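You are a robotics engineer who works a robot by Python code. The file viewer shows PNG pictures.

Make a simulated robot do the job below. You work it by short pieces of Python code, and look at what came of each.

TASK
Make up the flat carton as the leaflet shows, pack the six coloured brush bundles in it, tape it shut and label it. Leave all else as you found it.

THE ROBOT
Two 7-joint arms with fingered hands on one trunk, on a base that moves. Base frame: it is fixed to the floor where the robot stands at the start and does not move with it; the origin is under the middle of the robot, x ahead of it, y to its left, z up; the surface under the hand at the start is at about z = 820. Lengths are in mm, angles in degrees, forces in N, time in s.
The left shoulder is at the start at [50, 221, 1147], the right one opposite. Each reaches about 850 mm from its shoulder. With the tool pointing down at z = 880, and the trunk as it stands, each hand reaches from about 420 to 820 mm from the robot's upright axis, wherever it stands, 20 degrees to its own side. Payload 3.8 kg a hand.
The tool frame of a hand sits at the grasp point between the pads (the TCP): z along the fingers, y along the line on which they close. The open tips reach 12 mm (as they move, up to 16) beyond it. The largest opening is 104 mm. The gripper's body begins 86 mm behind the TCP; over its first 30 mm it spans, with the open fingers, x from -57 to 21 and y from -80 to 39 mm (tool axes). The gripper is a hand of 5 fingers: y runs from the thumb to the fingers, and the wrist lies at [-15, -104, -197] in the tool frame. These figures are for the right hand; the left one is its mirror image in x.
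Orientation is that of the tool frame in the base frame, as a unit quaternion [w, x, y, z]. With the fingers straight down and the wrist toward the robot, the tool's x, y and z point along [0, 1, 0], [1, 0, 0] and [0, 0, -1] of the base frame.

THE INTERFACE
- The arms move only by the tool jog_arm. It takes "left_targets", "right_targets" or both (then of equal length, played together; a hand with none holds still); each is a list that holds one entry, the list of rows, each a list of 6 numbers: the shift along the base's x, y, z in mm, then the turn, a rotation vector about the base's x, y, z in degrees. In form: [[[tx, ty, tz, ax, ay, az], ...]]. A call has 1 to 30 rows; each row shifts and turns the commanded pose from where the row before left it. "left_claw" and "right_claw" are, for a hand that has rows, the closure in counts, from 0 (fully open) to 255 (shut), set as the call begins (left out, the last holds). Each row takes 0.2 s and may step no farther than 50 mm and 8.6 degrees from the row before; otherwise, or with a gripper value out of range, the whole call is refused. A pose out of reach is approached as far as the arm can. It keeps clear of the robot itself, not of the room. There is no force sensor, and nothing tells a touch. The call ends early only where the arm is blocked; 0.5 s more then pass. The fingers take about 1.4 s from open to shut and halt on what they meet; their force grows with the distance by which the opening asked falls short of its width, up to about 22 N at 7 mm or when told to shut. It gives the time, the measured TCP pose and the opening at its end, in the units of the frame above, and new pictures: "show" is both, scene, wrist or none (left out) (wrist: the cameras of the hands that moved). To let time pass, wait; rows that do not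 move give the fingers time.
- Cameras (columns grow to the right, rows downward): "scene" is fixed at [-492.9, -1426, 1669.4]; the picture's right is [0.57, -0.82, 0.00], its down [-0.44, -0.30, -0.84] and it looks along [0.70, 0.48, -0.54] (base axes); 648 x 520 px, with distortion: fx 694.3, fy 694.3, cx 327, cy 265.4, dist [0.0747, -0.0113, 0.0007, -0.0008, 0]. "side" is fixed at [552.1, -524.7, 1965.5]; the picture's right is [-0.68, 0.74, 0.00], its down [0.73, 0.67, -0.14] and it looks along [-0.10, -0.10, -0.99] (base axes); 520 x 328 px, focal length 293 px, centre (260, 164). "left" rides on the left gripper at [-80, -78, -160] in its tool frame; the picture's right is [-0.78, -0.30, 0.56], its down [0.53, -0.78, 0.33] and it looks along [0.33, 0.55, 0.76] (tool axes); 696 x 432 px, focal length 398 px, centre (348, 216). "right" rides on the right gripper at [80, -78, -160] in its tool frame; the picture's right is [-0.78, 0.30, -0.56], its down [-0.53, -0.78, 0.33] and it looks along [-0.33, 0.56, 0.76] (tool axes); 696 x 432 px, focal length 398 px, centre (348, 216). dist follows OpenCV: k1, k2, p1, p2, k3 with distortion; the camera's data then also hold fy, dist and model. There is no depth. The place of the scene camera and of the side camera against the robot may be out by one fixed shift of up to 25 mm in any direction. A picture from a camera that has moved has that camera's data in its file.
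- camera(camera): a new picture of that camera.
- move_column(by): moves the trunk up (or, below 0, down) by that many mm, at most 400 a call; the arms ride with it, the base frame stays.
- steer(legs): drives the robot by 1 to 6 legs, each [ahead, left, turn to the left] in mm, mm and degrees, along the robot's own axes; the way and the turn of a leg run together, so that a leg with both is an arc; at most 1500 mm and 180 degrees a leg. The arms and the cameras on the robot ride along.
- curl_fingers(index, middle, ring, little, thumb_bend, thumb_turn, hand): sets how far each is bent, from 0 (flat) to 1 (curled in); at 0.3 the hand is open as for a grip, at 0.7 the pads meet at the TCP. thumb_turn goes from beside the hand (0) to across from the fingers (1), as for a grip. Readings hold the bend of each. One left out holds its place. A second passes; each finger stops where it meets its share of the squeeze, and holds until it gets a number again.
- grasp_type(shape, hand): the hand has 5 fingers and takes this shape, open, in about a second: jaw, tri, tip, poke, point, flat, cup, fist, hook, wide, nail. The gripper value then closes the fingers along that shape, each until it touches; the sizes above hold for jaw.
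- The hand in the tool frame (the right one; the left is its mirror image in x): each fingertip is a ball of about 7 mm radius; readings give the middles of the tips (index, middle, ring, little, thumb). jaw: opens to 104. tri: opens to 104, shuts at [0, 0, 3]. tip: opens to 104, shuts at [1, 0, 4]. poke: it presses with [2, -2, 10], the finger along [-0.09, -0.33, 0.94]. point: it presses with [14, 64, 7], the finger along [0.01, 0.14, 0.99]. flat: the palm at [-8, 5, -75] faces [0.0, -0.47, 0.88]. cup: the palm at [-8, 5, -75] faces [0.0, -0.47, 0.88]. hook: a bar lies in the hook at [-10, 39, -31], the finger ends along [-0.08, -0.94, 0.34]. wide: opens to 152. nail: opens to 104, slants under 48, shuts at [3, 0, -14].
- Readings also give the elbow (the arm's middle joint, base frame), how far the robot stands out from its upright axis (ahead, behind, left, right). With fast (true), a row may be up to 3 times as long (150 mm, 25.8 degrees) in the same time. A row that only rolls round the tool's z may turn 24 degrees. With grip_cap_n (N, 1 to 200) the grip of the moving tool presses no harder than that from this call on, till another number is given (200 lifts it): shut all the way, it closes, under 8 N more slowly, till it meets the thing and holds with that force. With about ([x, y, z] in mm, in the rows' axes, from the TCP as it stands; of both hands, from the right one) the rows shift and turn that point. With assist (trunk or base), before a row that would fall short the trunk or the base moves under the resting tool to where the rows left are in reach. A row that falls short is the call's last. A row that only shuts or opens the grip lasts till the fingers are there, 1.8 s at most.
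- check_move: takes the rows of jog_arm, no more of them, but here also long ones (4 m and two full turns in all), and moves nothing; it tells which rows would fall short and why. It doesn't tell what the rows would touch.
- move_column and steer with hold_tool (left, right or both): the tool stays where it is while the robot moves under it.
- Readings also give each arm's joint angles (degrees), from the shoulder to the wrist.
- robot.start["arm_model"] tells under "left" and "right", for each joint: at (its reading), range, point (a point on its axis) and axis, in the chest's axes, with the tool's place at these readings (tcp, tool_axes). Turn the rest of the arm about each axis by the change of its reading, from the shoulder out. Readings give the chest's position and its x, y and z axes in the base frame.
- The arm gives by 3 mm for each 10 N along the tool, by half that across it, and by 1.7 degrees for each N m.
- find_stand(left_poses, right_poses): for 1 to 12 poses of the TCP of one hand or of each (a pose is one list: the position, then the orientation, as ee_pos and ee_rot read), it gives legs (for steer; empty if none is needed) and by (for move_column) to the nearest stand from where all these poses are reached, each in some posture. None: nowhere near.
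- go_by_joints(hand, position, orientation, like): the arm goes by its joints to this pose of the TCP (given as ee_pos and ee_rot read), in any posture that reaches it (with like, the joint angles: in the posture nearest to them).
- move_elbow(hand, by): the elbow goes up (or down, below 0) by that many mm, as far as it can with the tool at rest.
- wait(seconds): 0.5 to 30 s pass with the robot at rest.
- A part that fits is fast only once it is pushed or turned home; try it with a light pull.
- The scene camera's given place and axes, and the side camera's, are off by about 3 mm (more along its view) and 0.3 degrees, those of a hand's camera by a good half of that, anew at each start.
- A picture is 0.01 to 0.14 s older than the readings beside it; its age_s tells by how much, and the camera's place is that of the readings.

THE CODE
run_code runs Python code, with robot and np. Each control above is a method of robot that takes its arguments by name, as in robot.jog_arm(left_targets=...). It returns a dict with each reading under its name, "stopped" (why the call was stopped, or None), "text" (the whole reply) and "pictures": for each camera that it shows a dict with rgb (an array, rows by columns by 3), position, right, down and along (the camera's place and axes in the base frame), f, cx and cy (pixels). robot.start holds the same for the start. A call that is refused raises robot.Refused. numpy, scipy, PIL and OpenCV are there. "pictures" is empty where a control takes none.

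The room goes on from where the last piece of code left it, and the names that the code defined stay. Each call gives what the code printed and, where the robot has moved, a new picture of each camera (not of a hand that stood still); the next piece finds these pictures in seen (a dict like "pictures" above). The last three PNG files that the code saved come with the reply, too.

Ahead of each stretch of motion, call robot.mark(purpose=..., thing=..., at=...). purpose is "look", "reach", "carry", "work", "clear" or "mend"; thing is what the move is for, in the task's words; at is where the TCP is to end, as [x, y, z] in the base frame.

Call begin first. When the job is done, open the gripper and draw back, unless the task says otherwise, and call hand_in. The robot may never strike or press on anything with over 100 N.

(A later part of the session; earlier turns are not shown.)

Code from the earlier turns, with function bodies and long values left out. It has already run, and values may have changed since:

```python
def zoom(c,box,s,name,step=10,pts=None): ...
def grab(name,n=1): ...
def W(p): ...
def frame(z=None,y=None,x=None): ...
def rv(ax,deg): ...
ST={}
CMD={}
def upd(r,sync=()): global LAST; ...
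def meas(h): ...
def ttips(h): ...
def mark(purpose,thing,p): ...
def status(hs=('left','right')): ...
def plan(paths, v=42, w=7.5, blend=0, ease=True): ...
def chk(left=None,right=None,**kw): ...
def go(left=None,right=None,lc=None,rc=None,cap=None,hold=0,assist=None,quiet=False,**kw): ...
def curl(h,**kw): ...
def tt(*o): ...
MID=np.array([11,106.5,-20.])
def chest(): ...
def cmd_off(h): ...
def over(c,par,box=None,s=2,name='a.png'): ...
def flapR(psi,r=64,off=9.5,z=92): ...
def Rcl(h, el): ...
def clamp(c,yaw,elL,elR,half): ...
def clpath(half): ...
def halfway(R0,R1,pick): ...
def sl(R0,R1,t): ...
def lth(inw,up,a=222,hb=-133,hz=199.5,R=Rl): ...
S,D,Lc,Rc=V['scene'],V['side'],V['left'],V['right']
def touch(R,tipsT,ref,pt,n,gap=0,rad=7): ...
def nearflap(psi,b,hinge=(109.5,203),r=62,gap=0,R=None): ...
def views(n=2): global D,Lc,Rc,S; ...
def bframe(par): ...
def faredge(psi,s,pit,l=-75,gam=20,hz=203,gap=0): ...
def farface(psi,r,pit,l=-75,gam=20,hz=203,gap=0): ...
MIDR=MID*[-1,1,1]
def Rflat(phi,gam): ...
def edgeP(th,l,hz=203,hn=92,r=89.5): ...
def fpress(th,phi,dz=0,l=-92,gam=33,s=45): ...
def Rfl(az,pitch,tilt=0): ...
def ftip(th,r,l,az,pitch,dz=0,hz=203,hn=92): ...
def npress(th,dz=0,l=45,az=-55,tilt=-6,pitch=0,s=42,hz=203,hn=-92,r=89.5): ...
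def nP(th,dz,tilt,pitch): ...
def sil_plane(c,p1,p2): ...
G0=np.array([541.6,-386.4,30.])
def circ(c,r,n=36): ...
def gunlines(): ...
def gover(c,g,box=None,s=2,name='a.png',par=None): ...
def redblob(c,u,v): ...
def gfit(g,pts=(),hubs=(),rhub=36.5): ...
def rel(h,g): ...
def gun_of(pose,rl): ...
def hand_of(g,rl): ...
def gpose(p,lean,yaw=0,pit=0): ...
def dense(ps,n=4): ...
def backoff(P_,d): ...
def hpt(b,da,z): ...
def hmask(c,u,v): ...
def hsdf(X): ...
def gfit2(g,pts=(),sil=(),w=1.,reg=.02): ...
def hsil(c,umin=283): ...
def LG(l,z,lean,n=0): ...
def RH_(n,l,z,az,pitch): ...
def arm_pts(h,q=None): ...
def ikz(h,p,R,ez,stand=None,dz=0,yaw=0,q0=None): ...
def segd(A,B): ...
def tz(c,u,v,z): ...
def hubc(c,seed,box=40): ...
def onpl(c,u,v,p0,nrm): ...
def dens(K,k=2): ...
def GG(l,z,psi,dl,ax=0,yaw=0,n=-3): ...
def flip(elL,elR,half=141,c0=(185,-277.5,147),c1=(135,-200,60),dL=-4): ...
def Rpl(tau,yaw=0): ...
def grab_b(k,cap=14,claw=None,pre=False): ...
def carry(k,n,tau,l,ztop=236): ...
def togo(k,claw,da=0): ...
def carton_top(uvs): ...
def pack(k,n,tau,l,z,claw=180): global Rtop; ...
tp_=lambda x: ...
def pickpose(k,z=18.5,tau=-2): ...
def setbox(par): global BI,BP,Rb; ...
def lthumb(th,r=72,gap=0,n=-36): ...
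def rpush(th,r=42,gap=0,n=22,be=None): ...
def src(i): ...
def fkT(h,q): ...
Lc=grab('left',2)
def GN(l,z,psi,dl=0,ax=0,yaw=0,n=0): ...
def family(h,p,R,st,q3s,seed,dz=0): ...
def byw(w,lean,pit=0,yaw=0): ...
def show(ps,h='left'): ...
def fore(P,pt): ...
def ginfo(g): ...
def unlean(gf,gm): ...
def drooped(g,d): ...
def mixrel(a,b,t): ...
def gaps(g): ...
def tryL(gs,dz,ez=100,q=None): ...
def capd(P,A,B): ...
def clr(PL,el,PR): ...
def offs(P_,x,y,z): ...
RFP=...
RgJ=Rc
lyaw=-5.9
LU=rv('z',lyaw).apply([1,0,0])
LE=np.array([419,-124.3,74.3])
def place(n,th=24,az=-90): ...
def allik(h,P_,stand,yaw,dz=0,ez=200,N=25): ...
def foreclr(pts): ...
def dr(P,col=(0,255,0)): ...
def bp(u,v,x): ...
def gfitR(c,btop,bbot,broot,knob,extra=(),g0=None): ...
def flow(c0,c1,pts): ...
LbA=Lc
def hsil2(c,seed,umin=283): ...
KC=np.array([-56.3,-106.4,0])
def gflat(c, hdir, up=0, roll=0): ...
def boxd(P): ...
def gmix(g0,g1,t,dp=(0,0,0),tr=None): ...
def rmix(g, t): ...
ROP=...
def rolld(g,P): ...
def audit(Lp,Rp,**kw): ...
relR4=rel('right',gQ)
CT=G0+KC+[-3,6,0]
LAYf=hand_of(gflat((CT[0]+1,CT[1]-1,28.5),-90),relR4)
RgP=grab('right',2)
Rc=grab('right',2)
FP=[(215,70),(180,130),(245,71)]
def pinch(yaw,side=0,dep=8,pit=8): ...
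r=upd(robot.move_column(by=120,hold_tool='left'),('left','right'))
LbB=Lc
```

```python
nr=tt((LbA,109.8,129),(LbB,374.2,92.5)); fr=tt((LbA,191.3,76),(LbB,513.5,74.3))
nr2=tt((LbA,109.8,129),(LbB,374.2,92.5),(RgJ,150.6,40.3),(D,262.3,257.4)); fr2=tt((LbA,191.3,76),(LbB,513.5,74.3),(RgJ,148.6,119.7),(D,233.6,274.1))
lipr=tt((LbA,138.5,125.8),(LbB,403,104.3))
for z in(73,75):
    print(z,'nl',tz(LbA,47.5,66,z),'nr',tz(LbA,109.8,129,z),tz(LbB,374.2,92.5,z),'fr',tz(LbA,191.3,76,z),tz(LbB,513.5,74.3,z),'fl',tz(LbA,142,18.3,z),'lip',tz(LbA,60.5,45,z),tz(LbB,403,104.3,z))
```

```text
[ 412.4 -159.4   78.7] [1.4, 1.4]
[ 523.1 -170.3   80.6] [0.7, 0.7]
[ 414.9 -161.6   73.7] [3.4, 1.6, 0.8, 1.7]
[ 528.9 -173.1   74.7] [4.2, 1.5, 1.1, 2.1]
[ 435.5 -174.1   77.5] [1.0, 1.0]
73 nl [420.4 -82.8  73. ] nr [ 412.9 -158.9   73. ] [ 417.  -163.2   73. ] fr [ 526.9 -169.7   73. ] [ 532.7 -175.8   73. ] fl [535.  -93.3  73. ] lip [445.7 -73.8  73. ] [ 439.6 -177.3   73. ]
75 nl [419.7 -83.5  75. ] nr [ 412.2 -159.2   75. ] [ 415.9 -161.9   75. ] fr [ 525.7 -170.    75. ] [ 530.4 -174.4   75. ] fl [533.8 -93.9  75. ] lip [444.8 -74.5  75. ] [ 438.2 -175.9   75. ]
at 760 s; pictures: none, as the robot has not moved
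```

```python
print(MIDR,MID)
LE=np.array([417.3,-122.6,74.5]); lyaw=-5.6; LU=rv('z',lyaw).apply([1,0,0]); LV=rv('z',lyaw).apply([0,1,0])
PN=pinch(-24,8,7,8); preP=(PN[0]-LU*34+[0,0,0],PN[1])
RPIN=RH_(-46,-50,215,65,30); print(RPIN[0],RPIN[0]+RPIN[1].apply([-15,-104,-197]),RPIN[0]+RPIN[1].apply([80,-78,-160]))
RWT=RH_(-10,-150,290,55,35)
L0=CMD['left']; R0=CMD['right']
Lp=[((L0[0]+preP[0])/2+[8,10,22],sl(L0[1],preP[1],.6)),(preP[0]+[-3,0,18],preP[1]),preP]
Rp=[(R0[0]+[-120,10,35],sl(R0[1],RWT[1],.3)),(RWT[0]*.8+R0[0]*.2+[0,0,15],sl(R0[1],RWT[1],.8)),RWT]
LHP=np.array([[x,y,z] for x in(-6,11,28,46) for y,z in[(38,-72),(42,-30),(34,-8),(24,4)]]+[[x,y,z] for x in(-10,48) for y,z in[(20,-90),(-15,-115),(-50,-140),(-75,-165),(-104,-197)]])
rows,poses=plan({'left':Lp,'right':Rp},blend=1,v=34,w=6); q=np.array(ST['left_joint angles']); qr=np.array(ST['right_joint angles'])
for PL,PR in zip(poses['left'],poses['right']):
    X=PL[0]+PL[1].apply(LHP); Y=PR[0]+PR[1].apply(np.vstack([ROP,RFP])); q,e,pts=ikz('left',PL[0],PL[1],320,q0=q); qr,er,pr=ikz('right',PR[0],PR[1],280,q0=qr)
    print(PL[0].round(),'low %.0f box %.0f'%(X[:,2].min(),boxd(X)),q.round().astype(int),'|',PR[0].round(),'box %.0f'%boxd(Y),qr.round().astype(int),'LR %.0f'%np.linalg.norm(X[:,None]-Y[None],axis=2).min())
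chk(Lp+[PN],Rp+[RWT],blend=1,v=34,w=6)
```

```text
[-11.  106.5 -20. ] [ 11.  106.5 -20. ]
[  28.4 -346.    95.4] [ -11.7 -467.4  278.4] [ -85.  -399.8  244.8]
[ 357. -190.  174.] low 126 box 54 [ 86  34 -89  72 105 -34 142] | [ 464. -494.  150.] box 234 [ 74  17 -26  44  22 -70  11] LR 262
[ 364. -176.  166.] low 120 box 54 [ 86  34 -90  71 102 -33 148] | [ 432. -491.  160.] box 217 [ 73  31 -44  61  41 -72  18] LR 258
[ 372. -162.  158.] low 113 box 56 [ 87  33 -91  70  98 -33 155] | [ 399. -488.  169.] box 205 [ 71  38 -48  73  48 -74  20] LR 262
[ 378. -149.  150.] low 107 box 58 [ 87  33 -91  69  95 -33 161] | [ 367. -485.  177.] box 189 [ 69  44 -48  83  52 -75  21] LR 274
[ 381. -141.  141.] low 100 box 59 [ 87  32 -93  68  94 -32 165] | [ 333. -480.  181.] box 169 [ 67  49 -48  92  56 -75  21] LR 262
[ 382. -136.  133.] low 92 box 56 [ 87  32 -94  67  93 -32 167] | [ 300. -475.  182.] box 152 [ 64  54 -47 100  59 -75  22] LR 252
[ 384. -131.  125.] low 85 box 52 [ 87  32 -96  67  93 -31 170] | [ 266. -470.  183.] box 144 [ 61  58 -44 108  61 -74  22] LR 248
[ 385. -126.  117.] low 77 box 49 [  93   30 -107   66  101  -26  171] | [ 233. -464.  185.] box 133 [ 57  61 -41 115  64 -74  21] LR 252
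[ 386. -121.  108.] low 70 box 47 [  98   28 -117   65  109  -21  171] | [ 199. -459.  186.] box 109 [ 52  64 -37 121  66 -74  21] LR 263
[ 387. -117.  100.] low 62 box 46 [ 100   26 -123   64  114  -19  171] | [ 166. -454.  187.] box 96 [ 46  67 -32 128  68 -73  20] LR 265
[ 388. -113.   92.] low 55 box 46 [ 100   25 -125   63  117  -18  171] | [ 132. -449.  186.] box 93 [ 39  69 -25 134  71 -72  19] LR 263
[ 389. -112.   85.] low 48 box 47 [  99   24 -125   62  117  -17  171] | [  99. -444.  184.] box 90 [ 30  71 -17 139  73 -71  17] LR 266
[ 391. -112.   78.] low 41 box 42 [  97   24 -122   61  115  -18  171] | [  65. -440.  181.] box 85 [ 23  72 -11 143  76 -70  15] LR 274
[ 391. -112.   74.] low 37 box 40 [  96   24 -121   60  113  -18  171] | [  48. -437.  179.] box 82 [ 23  72 -12 143  78 -70  13] LR 279
15 rows: right hand would fall short: row 14 (row 14: joint 4 at its end (1 is at the shoulder); short by 21.0 mm and 2.0 degrees; the last pose is in reach with the trunk moved by 100.0 mm; with assist the robot looks for a place from which the rows are in reach)
left fingertips at the last pose, as now bent (base frame): [[708.0, -332.0, 837.0], [698.0, -346.0, 835.0], [686.0, -357.0, 836.0], [661.0, -359.0, 840.0], [716.0, -346.0, 952.0]]
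right fingertips at the last pose, as now bent (base frame): [[322.0, -519.0, 1011.0], [333.0, -532.0, 1010.0], [345.0, -544.0, 1014.0], [352.0, -559.0, 1034.0], [213.0, -627.0, 1007.0]]
at 762 s; pictures: scene, side
```

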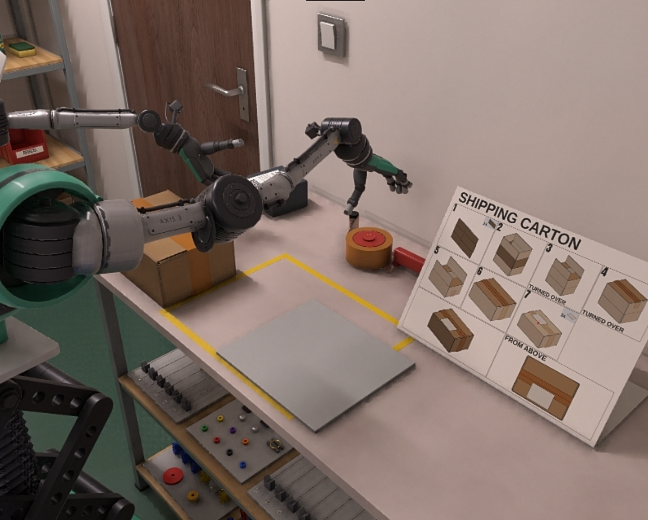

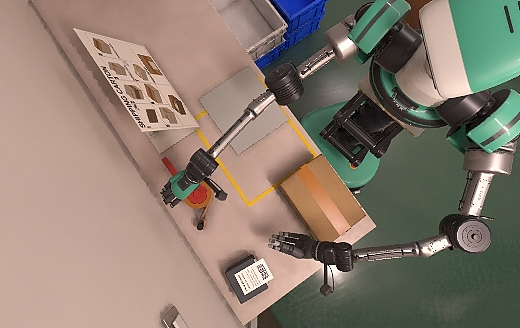

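```python
PN=pinch(-30,8,7,8); preP=(PN[0]-LU*34,PN[1])
RWT=RH_(30,-150,285,88,35)
Lp=[((L0[0]+preP[0])/2+[8,10,22],sl(L0[1],preP[1],.6)),(preP[0]+[-3,0,18],preP[1]),preP]
Rp=[(R0[0]+[-110,10,35],sl(R0[1],RWT[1],.3)),(RWT[0]*.8+R0[0]*.2+[0,0,15],sl(R0[1],RWT[1],.8)),RWT]
for P_ in[preP,PN]:
    q,e,pts=ikz('left',P_[0],P_[1],310); print(q.round(),e.round(1))
qr,er,pr=ikz('right',RWT[0],RWT[1],280); print(qr.round(),er.round(1),RWT[0])
chk(Lp+[PN],Rp+[RWT],blend=1,v=34,w=6.5)
```

```text
[  86.   27. -102.   56.  110.  -28.  156.] 0.0
[  87.   15. -110.   36.  133.  -31.  139.] 0.0
[ 48.  66. -34. 114. 102. -76. -39.] 0.0 [ 143.3 -462.3  174.5]
16 rows: every row is in reach
left fingertips at the last pose, as now bent (base frame): [[709.0, -332.0, 837.0], [698.0, -345.0, 835.0], [684.0, -354.0, 836.0], [660.0, -354.0, 840.0], [715.0, -347.0, 953.0]]
right fingertips at the last pose, as now bent (base frame): [[371.0, -545.0, 1006.0], [387.0, -549.0, 1005.0], [404.0, -552.0, 1009.0], [418.0, -562.0, 1029.0], [338.0, -694.0, 1002.0]]
at 764 s; pictures: scene, side
```

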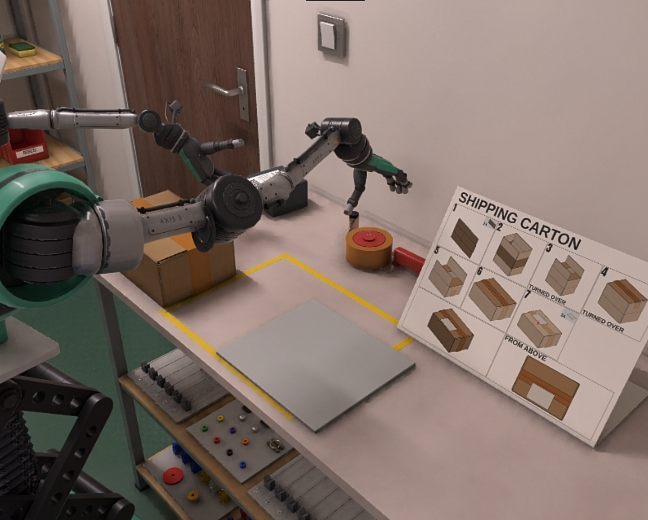

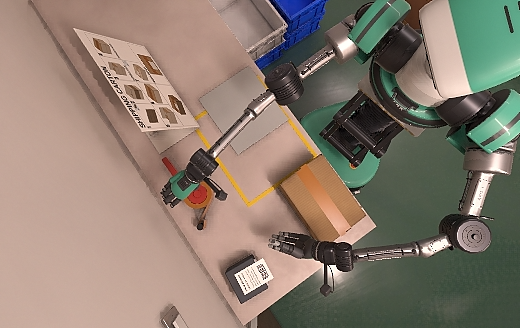

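```python
mark('reach','label',PN[0])
go(Lp,Rp,lc=172,blend=1,v=34,w=6.5)
print(ST['left_bend'],ST['left_fingertips']); print(ttips('left').round(1))
views(4); LbC=Lc
LAB0=np.array([LE+LV*38.6,LE-LV*38.6,LE-LV*38.6+LU*114.3,LE+LV*38.6+LU*114.3])
zoom(Lc,(200,0,696,432),2,'l.png',step=20,pts=W(np.vstack([LAB0,ttips('left')]))); zoom(S,(150,100,330,240),5.5,'s.png',pts=W(np.vstack([LAB0,ttips('left')]))); zoom(Rc,(0,0,696,432),1.5,'r.png',step=20)
```

```text
left p [ 390.3 -110.1   75.4] dev [-0.9  1.9  0.9] [ 0.1 -0.3  0.4] w 35.2 q [ 83  28 -96  57 102 -30 159] elb [-78.  38. 300.]
right p [ 142.5 -462.6  176. ] dev [-0.8 -0.2  1.5] [-0.2 -0.  -0.2] w 139.0 q [ 36  51 -14 114  91 -91 -37] elb [ -77. -752.  213.]
[0.57, 0.57, 0.57, 0.57, 0.56, 1.0] [[-5.7, 23.2, 4.4], [10.7, 23.7, 3.6], [27.2, 23.8, 0.8], [41.9, 27.9, -11.6], [-0.4, -25.3, 3.4]]
[[ 394.2 -105.6   51.8]
 [ 385.4 -119.5   51.4]
 [ 374.8 -132.4   51.6]
 [ 356.4 -138.9   49.2]
 [ 396.4 -113.2  100. ]]
at 768 s; pictures: scene, right, left, side, l.png, s.png, r.png
```

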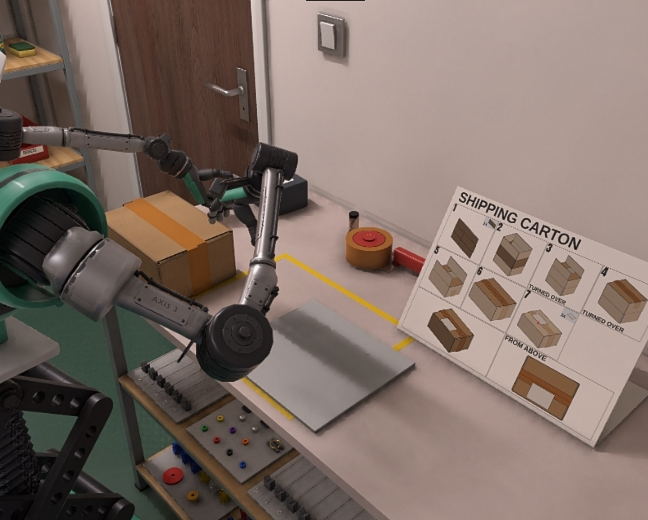

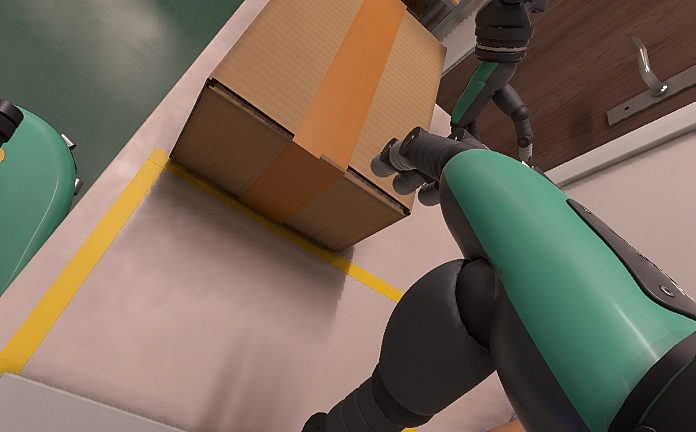

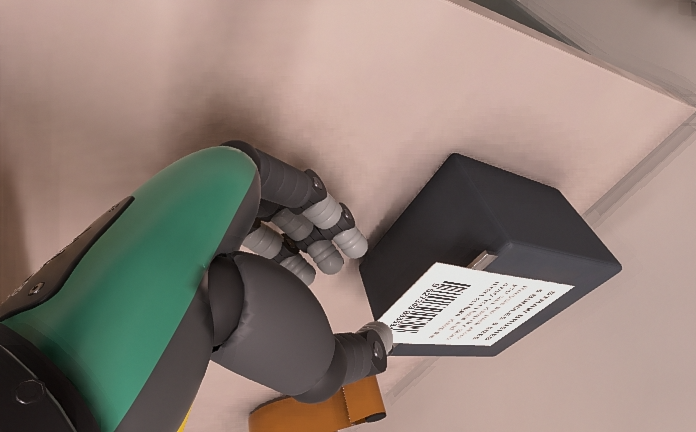

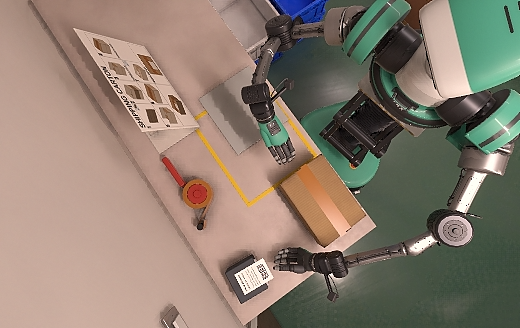

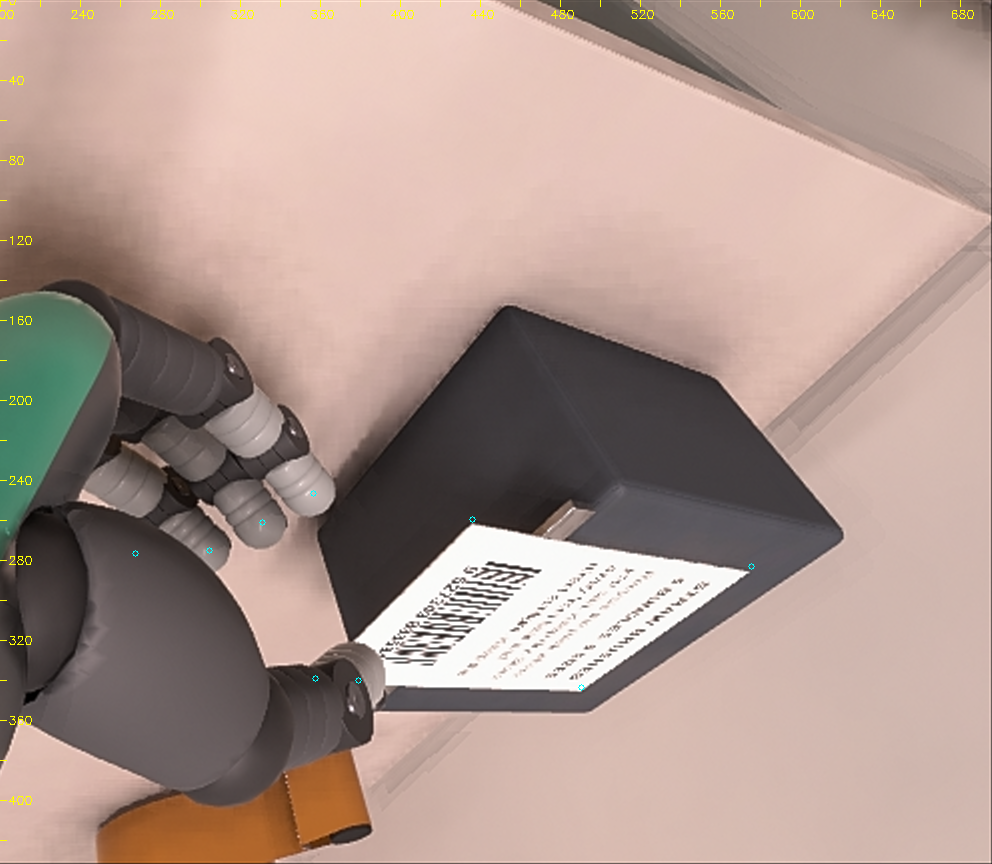

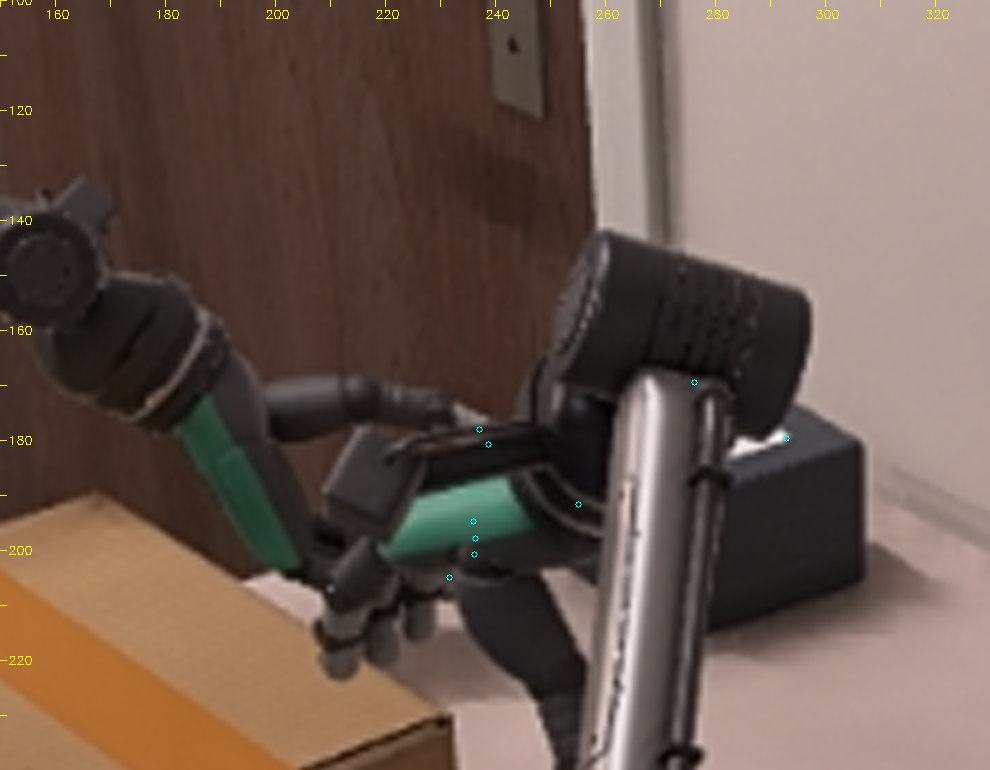

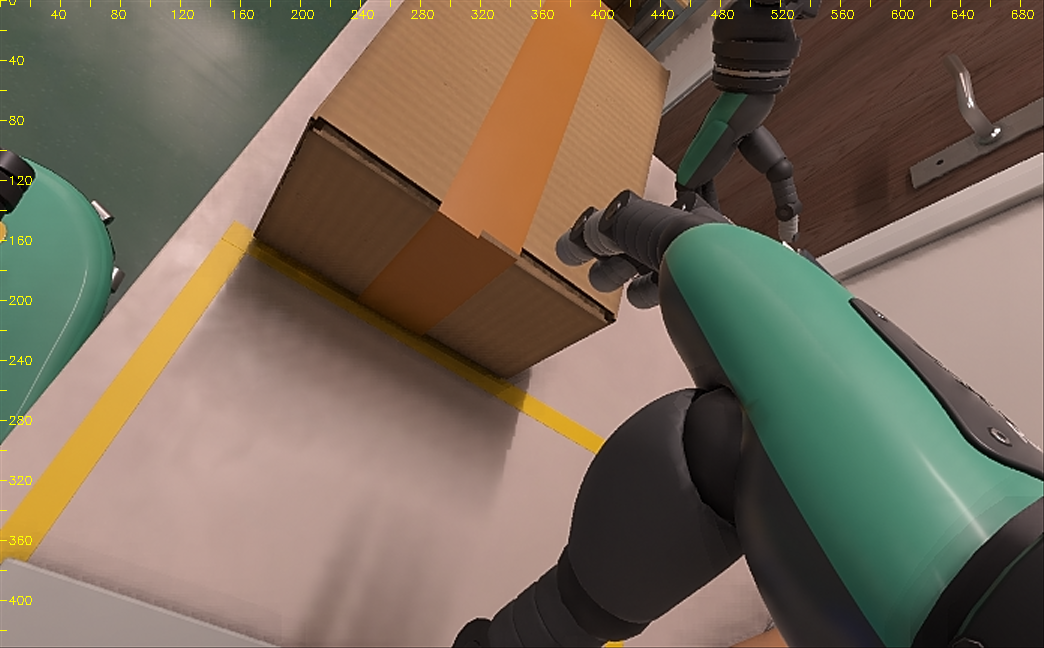

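```python
RbB=Rc
d=CMD['left'][0]-meas('left')[0]
PN2=(PN[0]+[0,0,.8]+d*.7,PN[1])
go(left=[PN2],lc=195,v=16)
T=ttips('left'); print(ST['left_fingertips']); print('depth',((T-LE)@LU).round(1),'side',((T-LE)@LV).round(1),'z',T[:,2].round(1))
Lc=grab('left',3); Rc=grab('right',3)
zoom(Lc,(280,150,600,400),3.2,'l.png',step=20,pts=W(np.vstack([LAB0,T]))); zoom(Rc,(440,60,620,220),5,'r.png',step=20,pts=W(np.vstack([LAB0,T])))
```

```text
left p [ 426.4 -118.1   74.3] dev [ 0.8 -1.4 -0.4] [ 0.1 -0.3  0.4] w 23.1 q [ 81  16 -89  36 108 -35 145] elb [-57. -16. 289.]
[[-6.3, 19.6, 4.3], [11.2, 19.1, 4.1], [27.3, 20.1, 1.0], [42.7, 21.8, -11.8], [-0.4, -21.2, 3.2]]
depth [ 12.7   5.5  -4.  -22.1  14.3] side [ 10.6  -5.4 -18.8 -27.6   3.2] z [54.3 54.8 54.2 54.2 94.9]
at 769 s; pictures: scene, left, side, l.png, r.png
```

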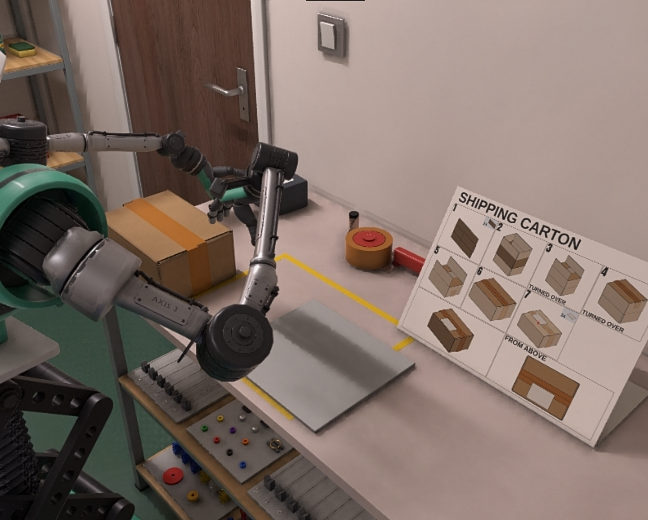

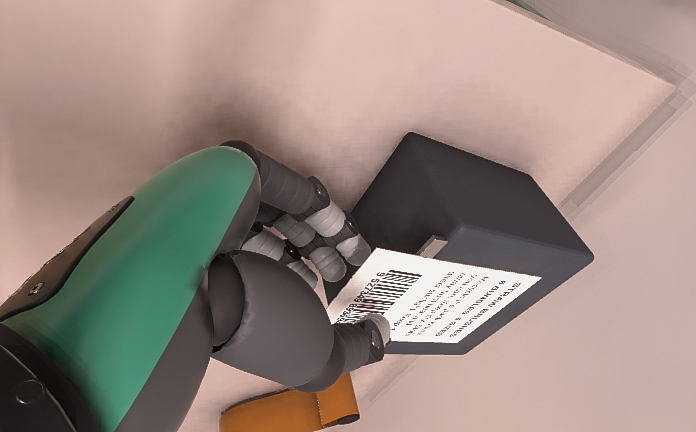

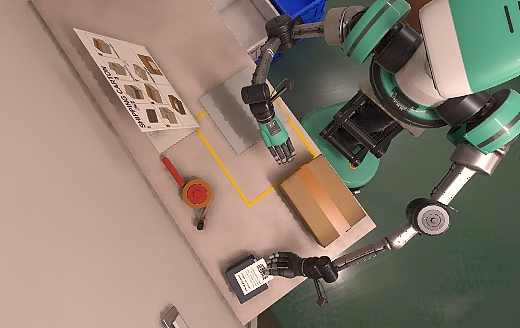

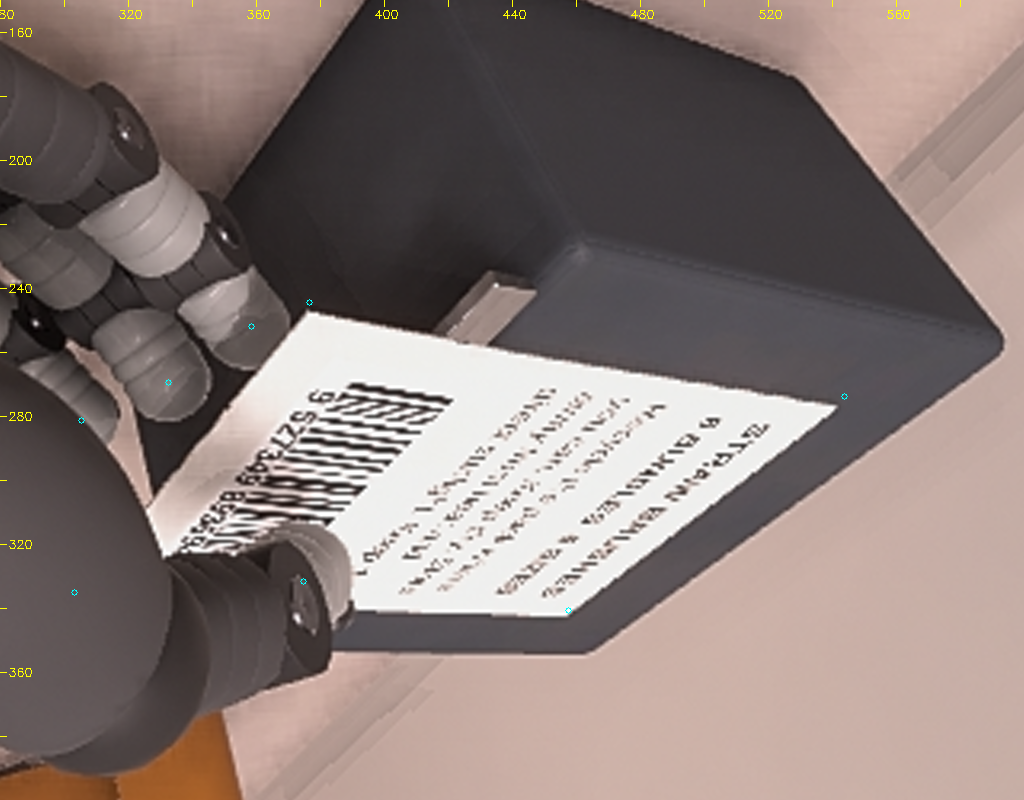

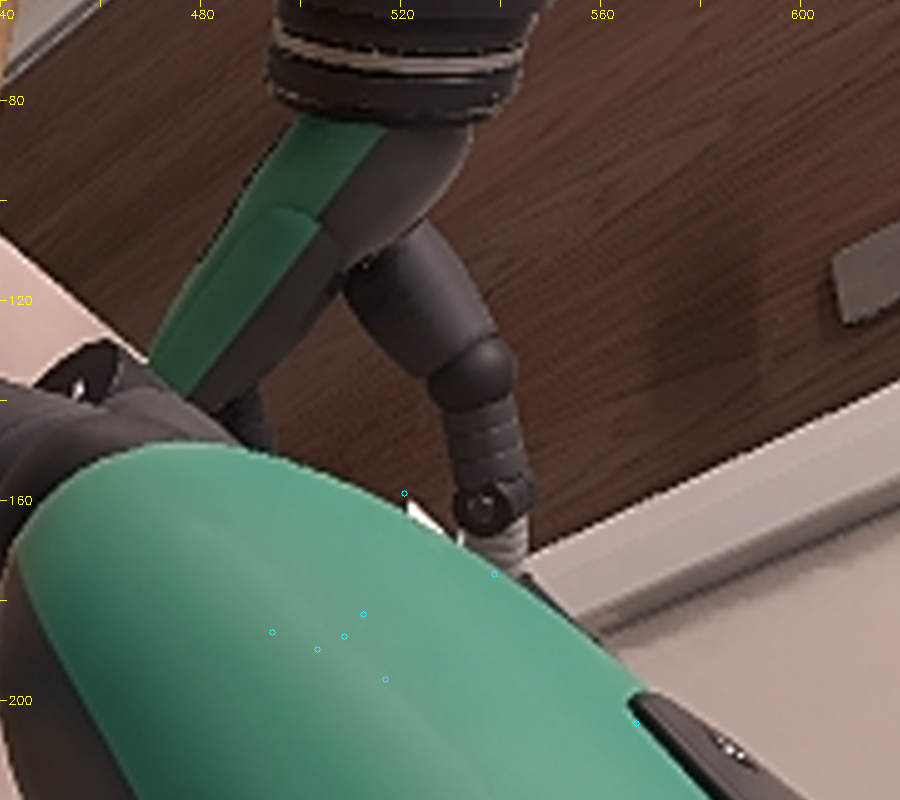

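```python
PN3=(PN2[0]+[0,0,1.8],PN2[1])
go(left=[PN3],lc=255,cap=10,hold=6)
print(ST['left_bend'],ST['left_fingertips'])
LbD=grab('left',3)
zoom(LbD,(280,150,600,400),3.2,'l.png',step=20,pts=W(np.vstack([LAB0,ttips('left')])))
```

```text
left p [ 427.8 -117.9   77.6] dev [ 2.2 -1.2  1.1] [ 0.  -0.3  0.4] w 0.2 q [ 81  16 -89  37 108 -35 146] elb [-56. -15. 288.]
[0.7, 0.71, 0.72, 0.72, 0.7, 1.0] [[-6.3, 4.9, 3.8], [11.0, 6.1, 2.8], [28.1, -0.6, -0.1], [41.3, 2.1, -12.1], [-0.5, -5.8, 3.0]]
at 771 s; pictures: scene, left, side, l.png
```

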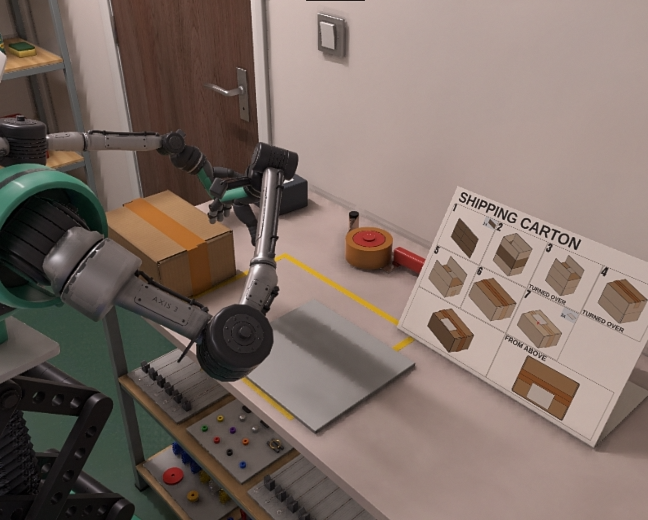

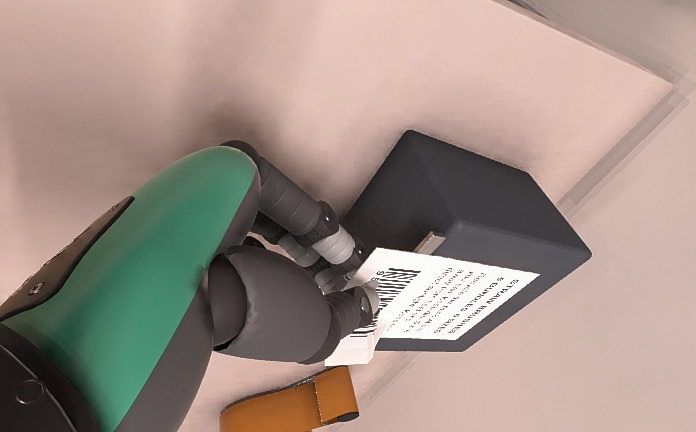

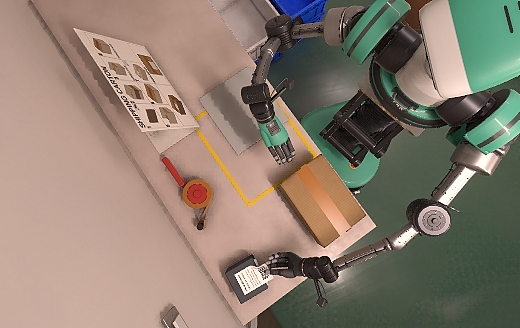

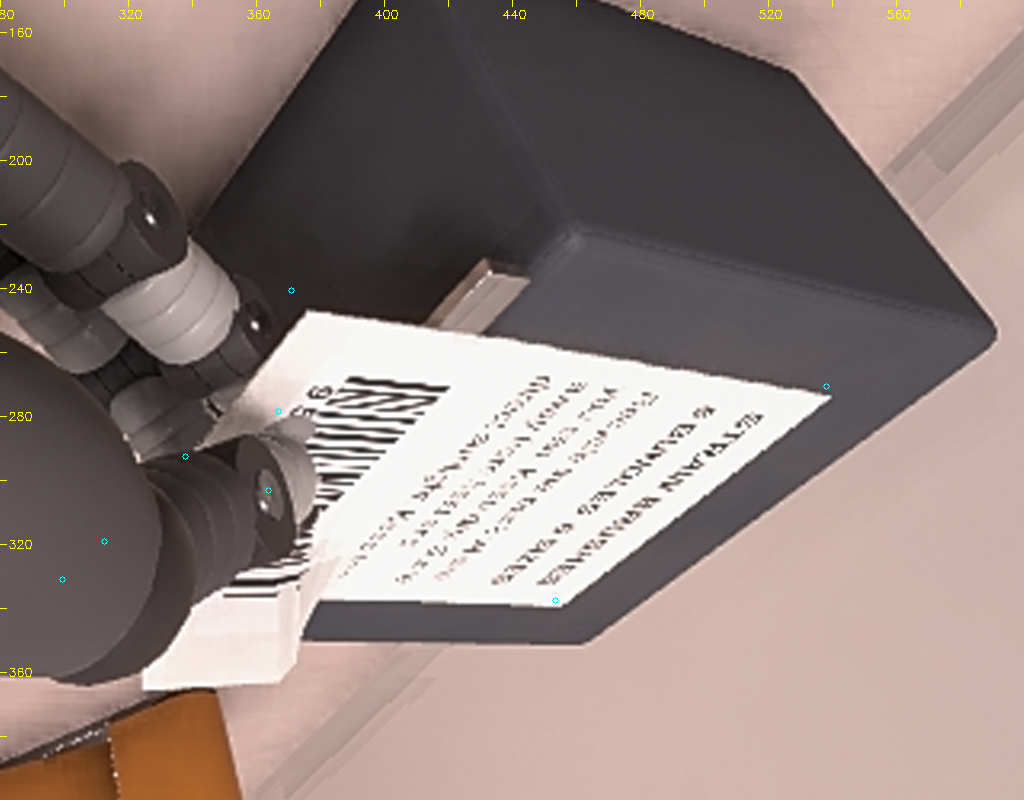

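```python
views(5)
zoom(Lc,(300,230,440,380),7,'l.png',step=10); zoom(D,(215,240,305,310),11,'d.png',step=5,pts=W(np.vstack([LAB0,ttips('left')]))); zoom(Rc,(490,120,590,210),9,'r.png',step=10)
print(ttips('left').round(1))
```

```text
[[ 433.6 -113.9   72.3]
 [ 424.1 -128.4   71.1]
 [ 413.9 -142.3   78.1]
 [ 396.8 -147.7   77. ]
 [ 431.3 -119.3   82.9]]
at 771 s; pictures: l.png, d.png, r.png
```

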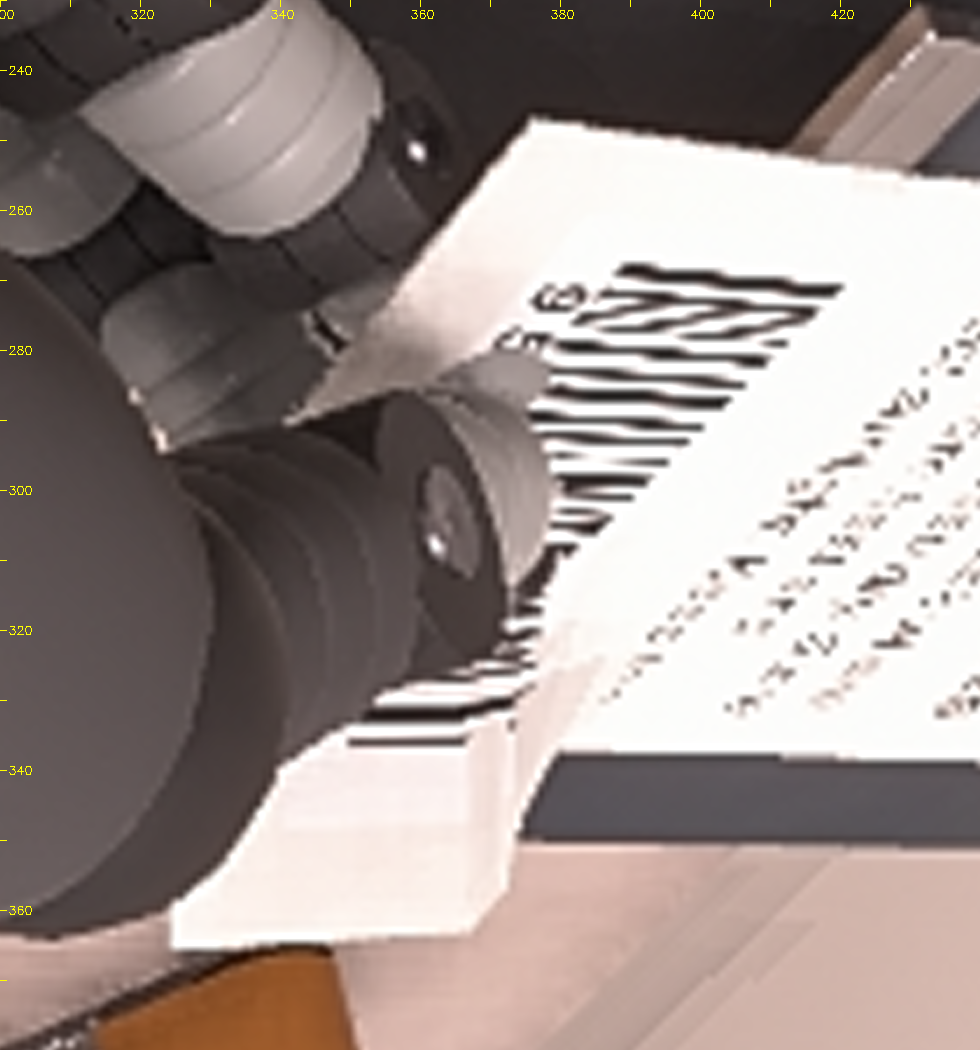

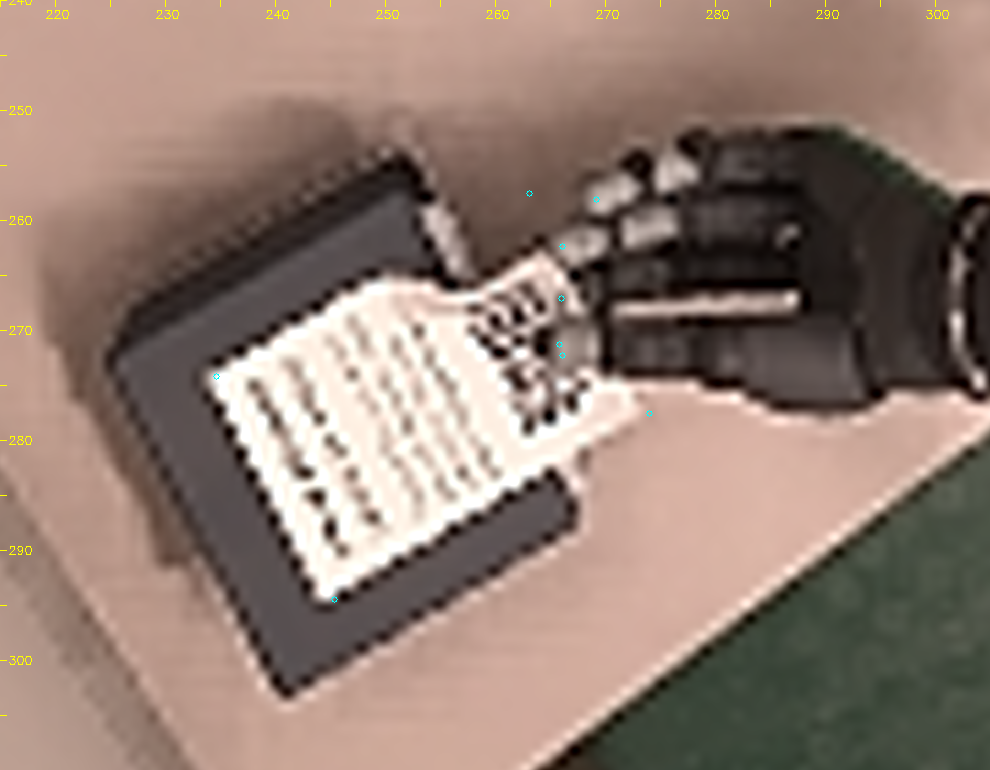

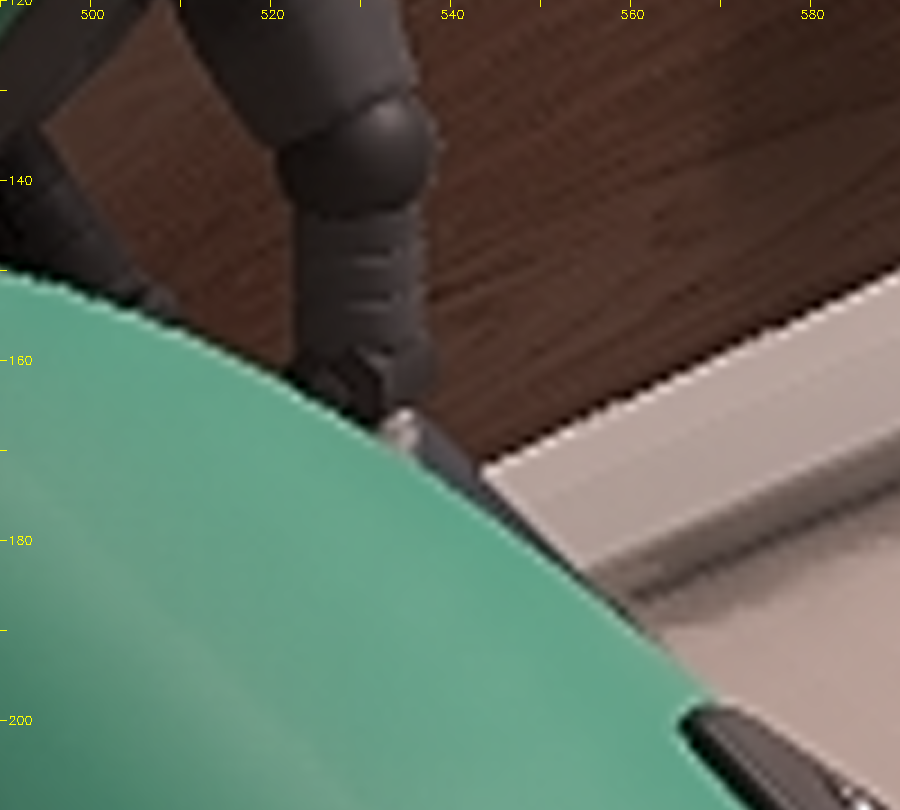

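```python
mark('mend','label',CMD['left'][0])
curl('left',ring=.64,little=.62)
views(4); print(ttips('left').round(1))
zoom(Lc,(280,150,600,400),3.2,'l.png',step=20); zoom(D,(215,240,305,310),11,'d.png',step=5,pts=W(np.vstack([LAB0,ttips('left')])))
```

```text
left [0.7, 0.71, 0.67, 0.7, 0.7, 1.0] [[-6.3, 4.9, 3.8], [11.0, 6.1, 2.8], [28.9, 10.1, 2.2], [42.7, 9.3, -11.8], [-0.5, -5.8, 3.0]]
[[ 433.7 -113.9   72.2]
 [ 424.2 -128.3   71. ]
 [ 414.4 -143.3   67.1]
 [ 395.6 -148.5   69.7]
 [ 431.4 -119.3   82.8]]
at 772 s; pictures: scene, side, l.png, d.png
```

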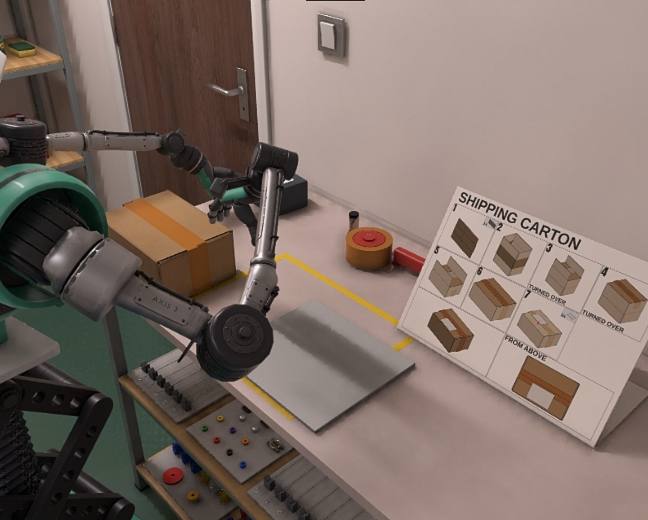

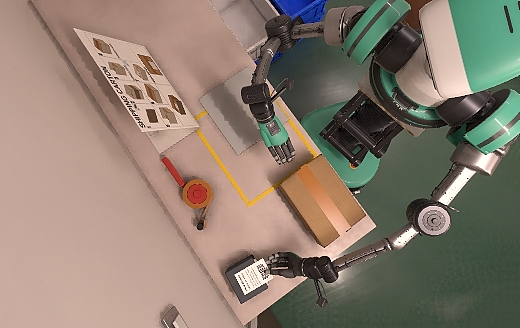

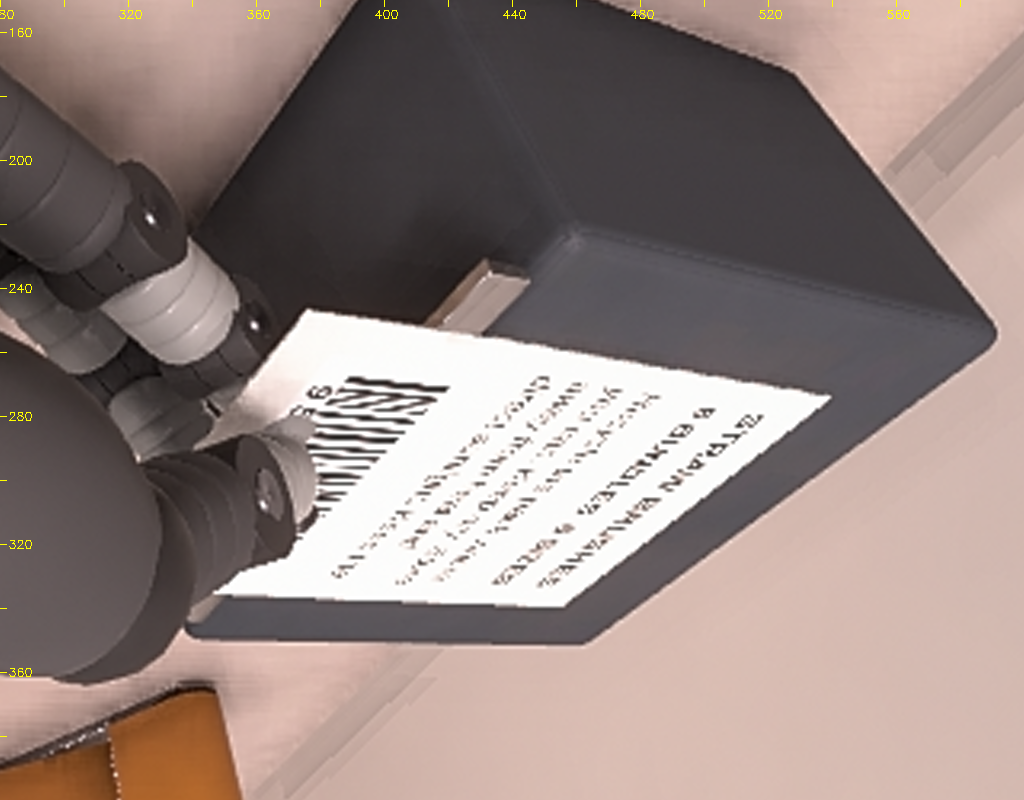

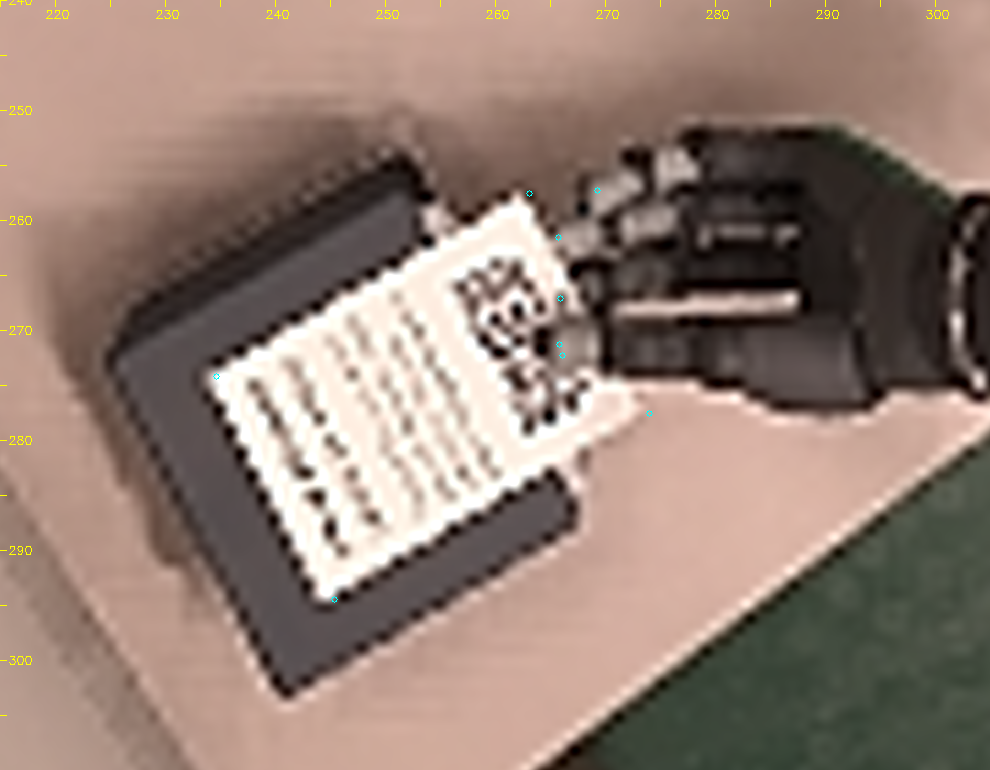

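```python
P0=CMD['left']; up=np.array([0,0,1.])
def pl(f,h): return (P0[0]+LU*f+up*h,P0[1])
chk([pl(1,6),pl(4,14),pl(11,29),pl(20,50),pl(22,68)],None,v=10)
mark('carry','label',[128+46,-165,140])
go(left=[pl(.8,6),pl(4,14),pl(10.5,29)],v=8)
views(4); print(ST['left_bend'],ST['left_fingertips'])
zoom(Lc,(280,100,600,400),3.2,'l.png',step=20,pts=W(LAB0)); zoom(D,(215,240,305,310),11,'d.png',step=5,pts=W(np.vstack([LAB0,ttips('left')])))
```

```text
9 rows: every row is in reach
left fingertips at the last pose, as now bent (base frame): [[736.0, -346.0, 959.0], [723.0, -358.0, 958.0], [710.0, -370.0, 954.0], [691.0, -371.0, 957.0], [732.0, -351.0, 970.0]]
left p [ 437.4 -117.   105.3] dev [ 1.2  0.7 -0.2] [ 0.2 -0.3  0.5] w 0.2 q [ 83  15 -88  34 108 -39 145] elb [-52. -20. 302.]
[0.7, 0.7, 0.66, 0.7, 0.7, 1.0] [[-5.8, 4.0, 3.7], [11.0, 6.1, 2.8], [28.9, 10.1, 2.2], [42.7, 9.3, -11.8], [-0.5, -5.8, 3.0]]
at 774 s; pictures: scene, left, side, l.png, d.png
```

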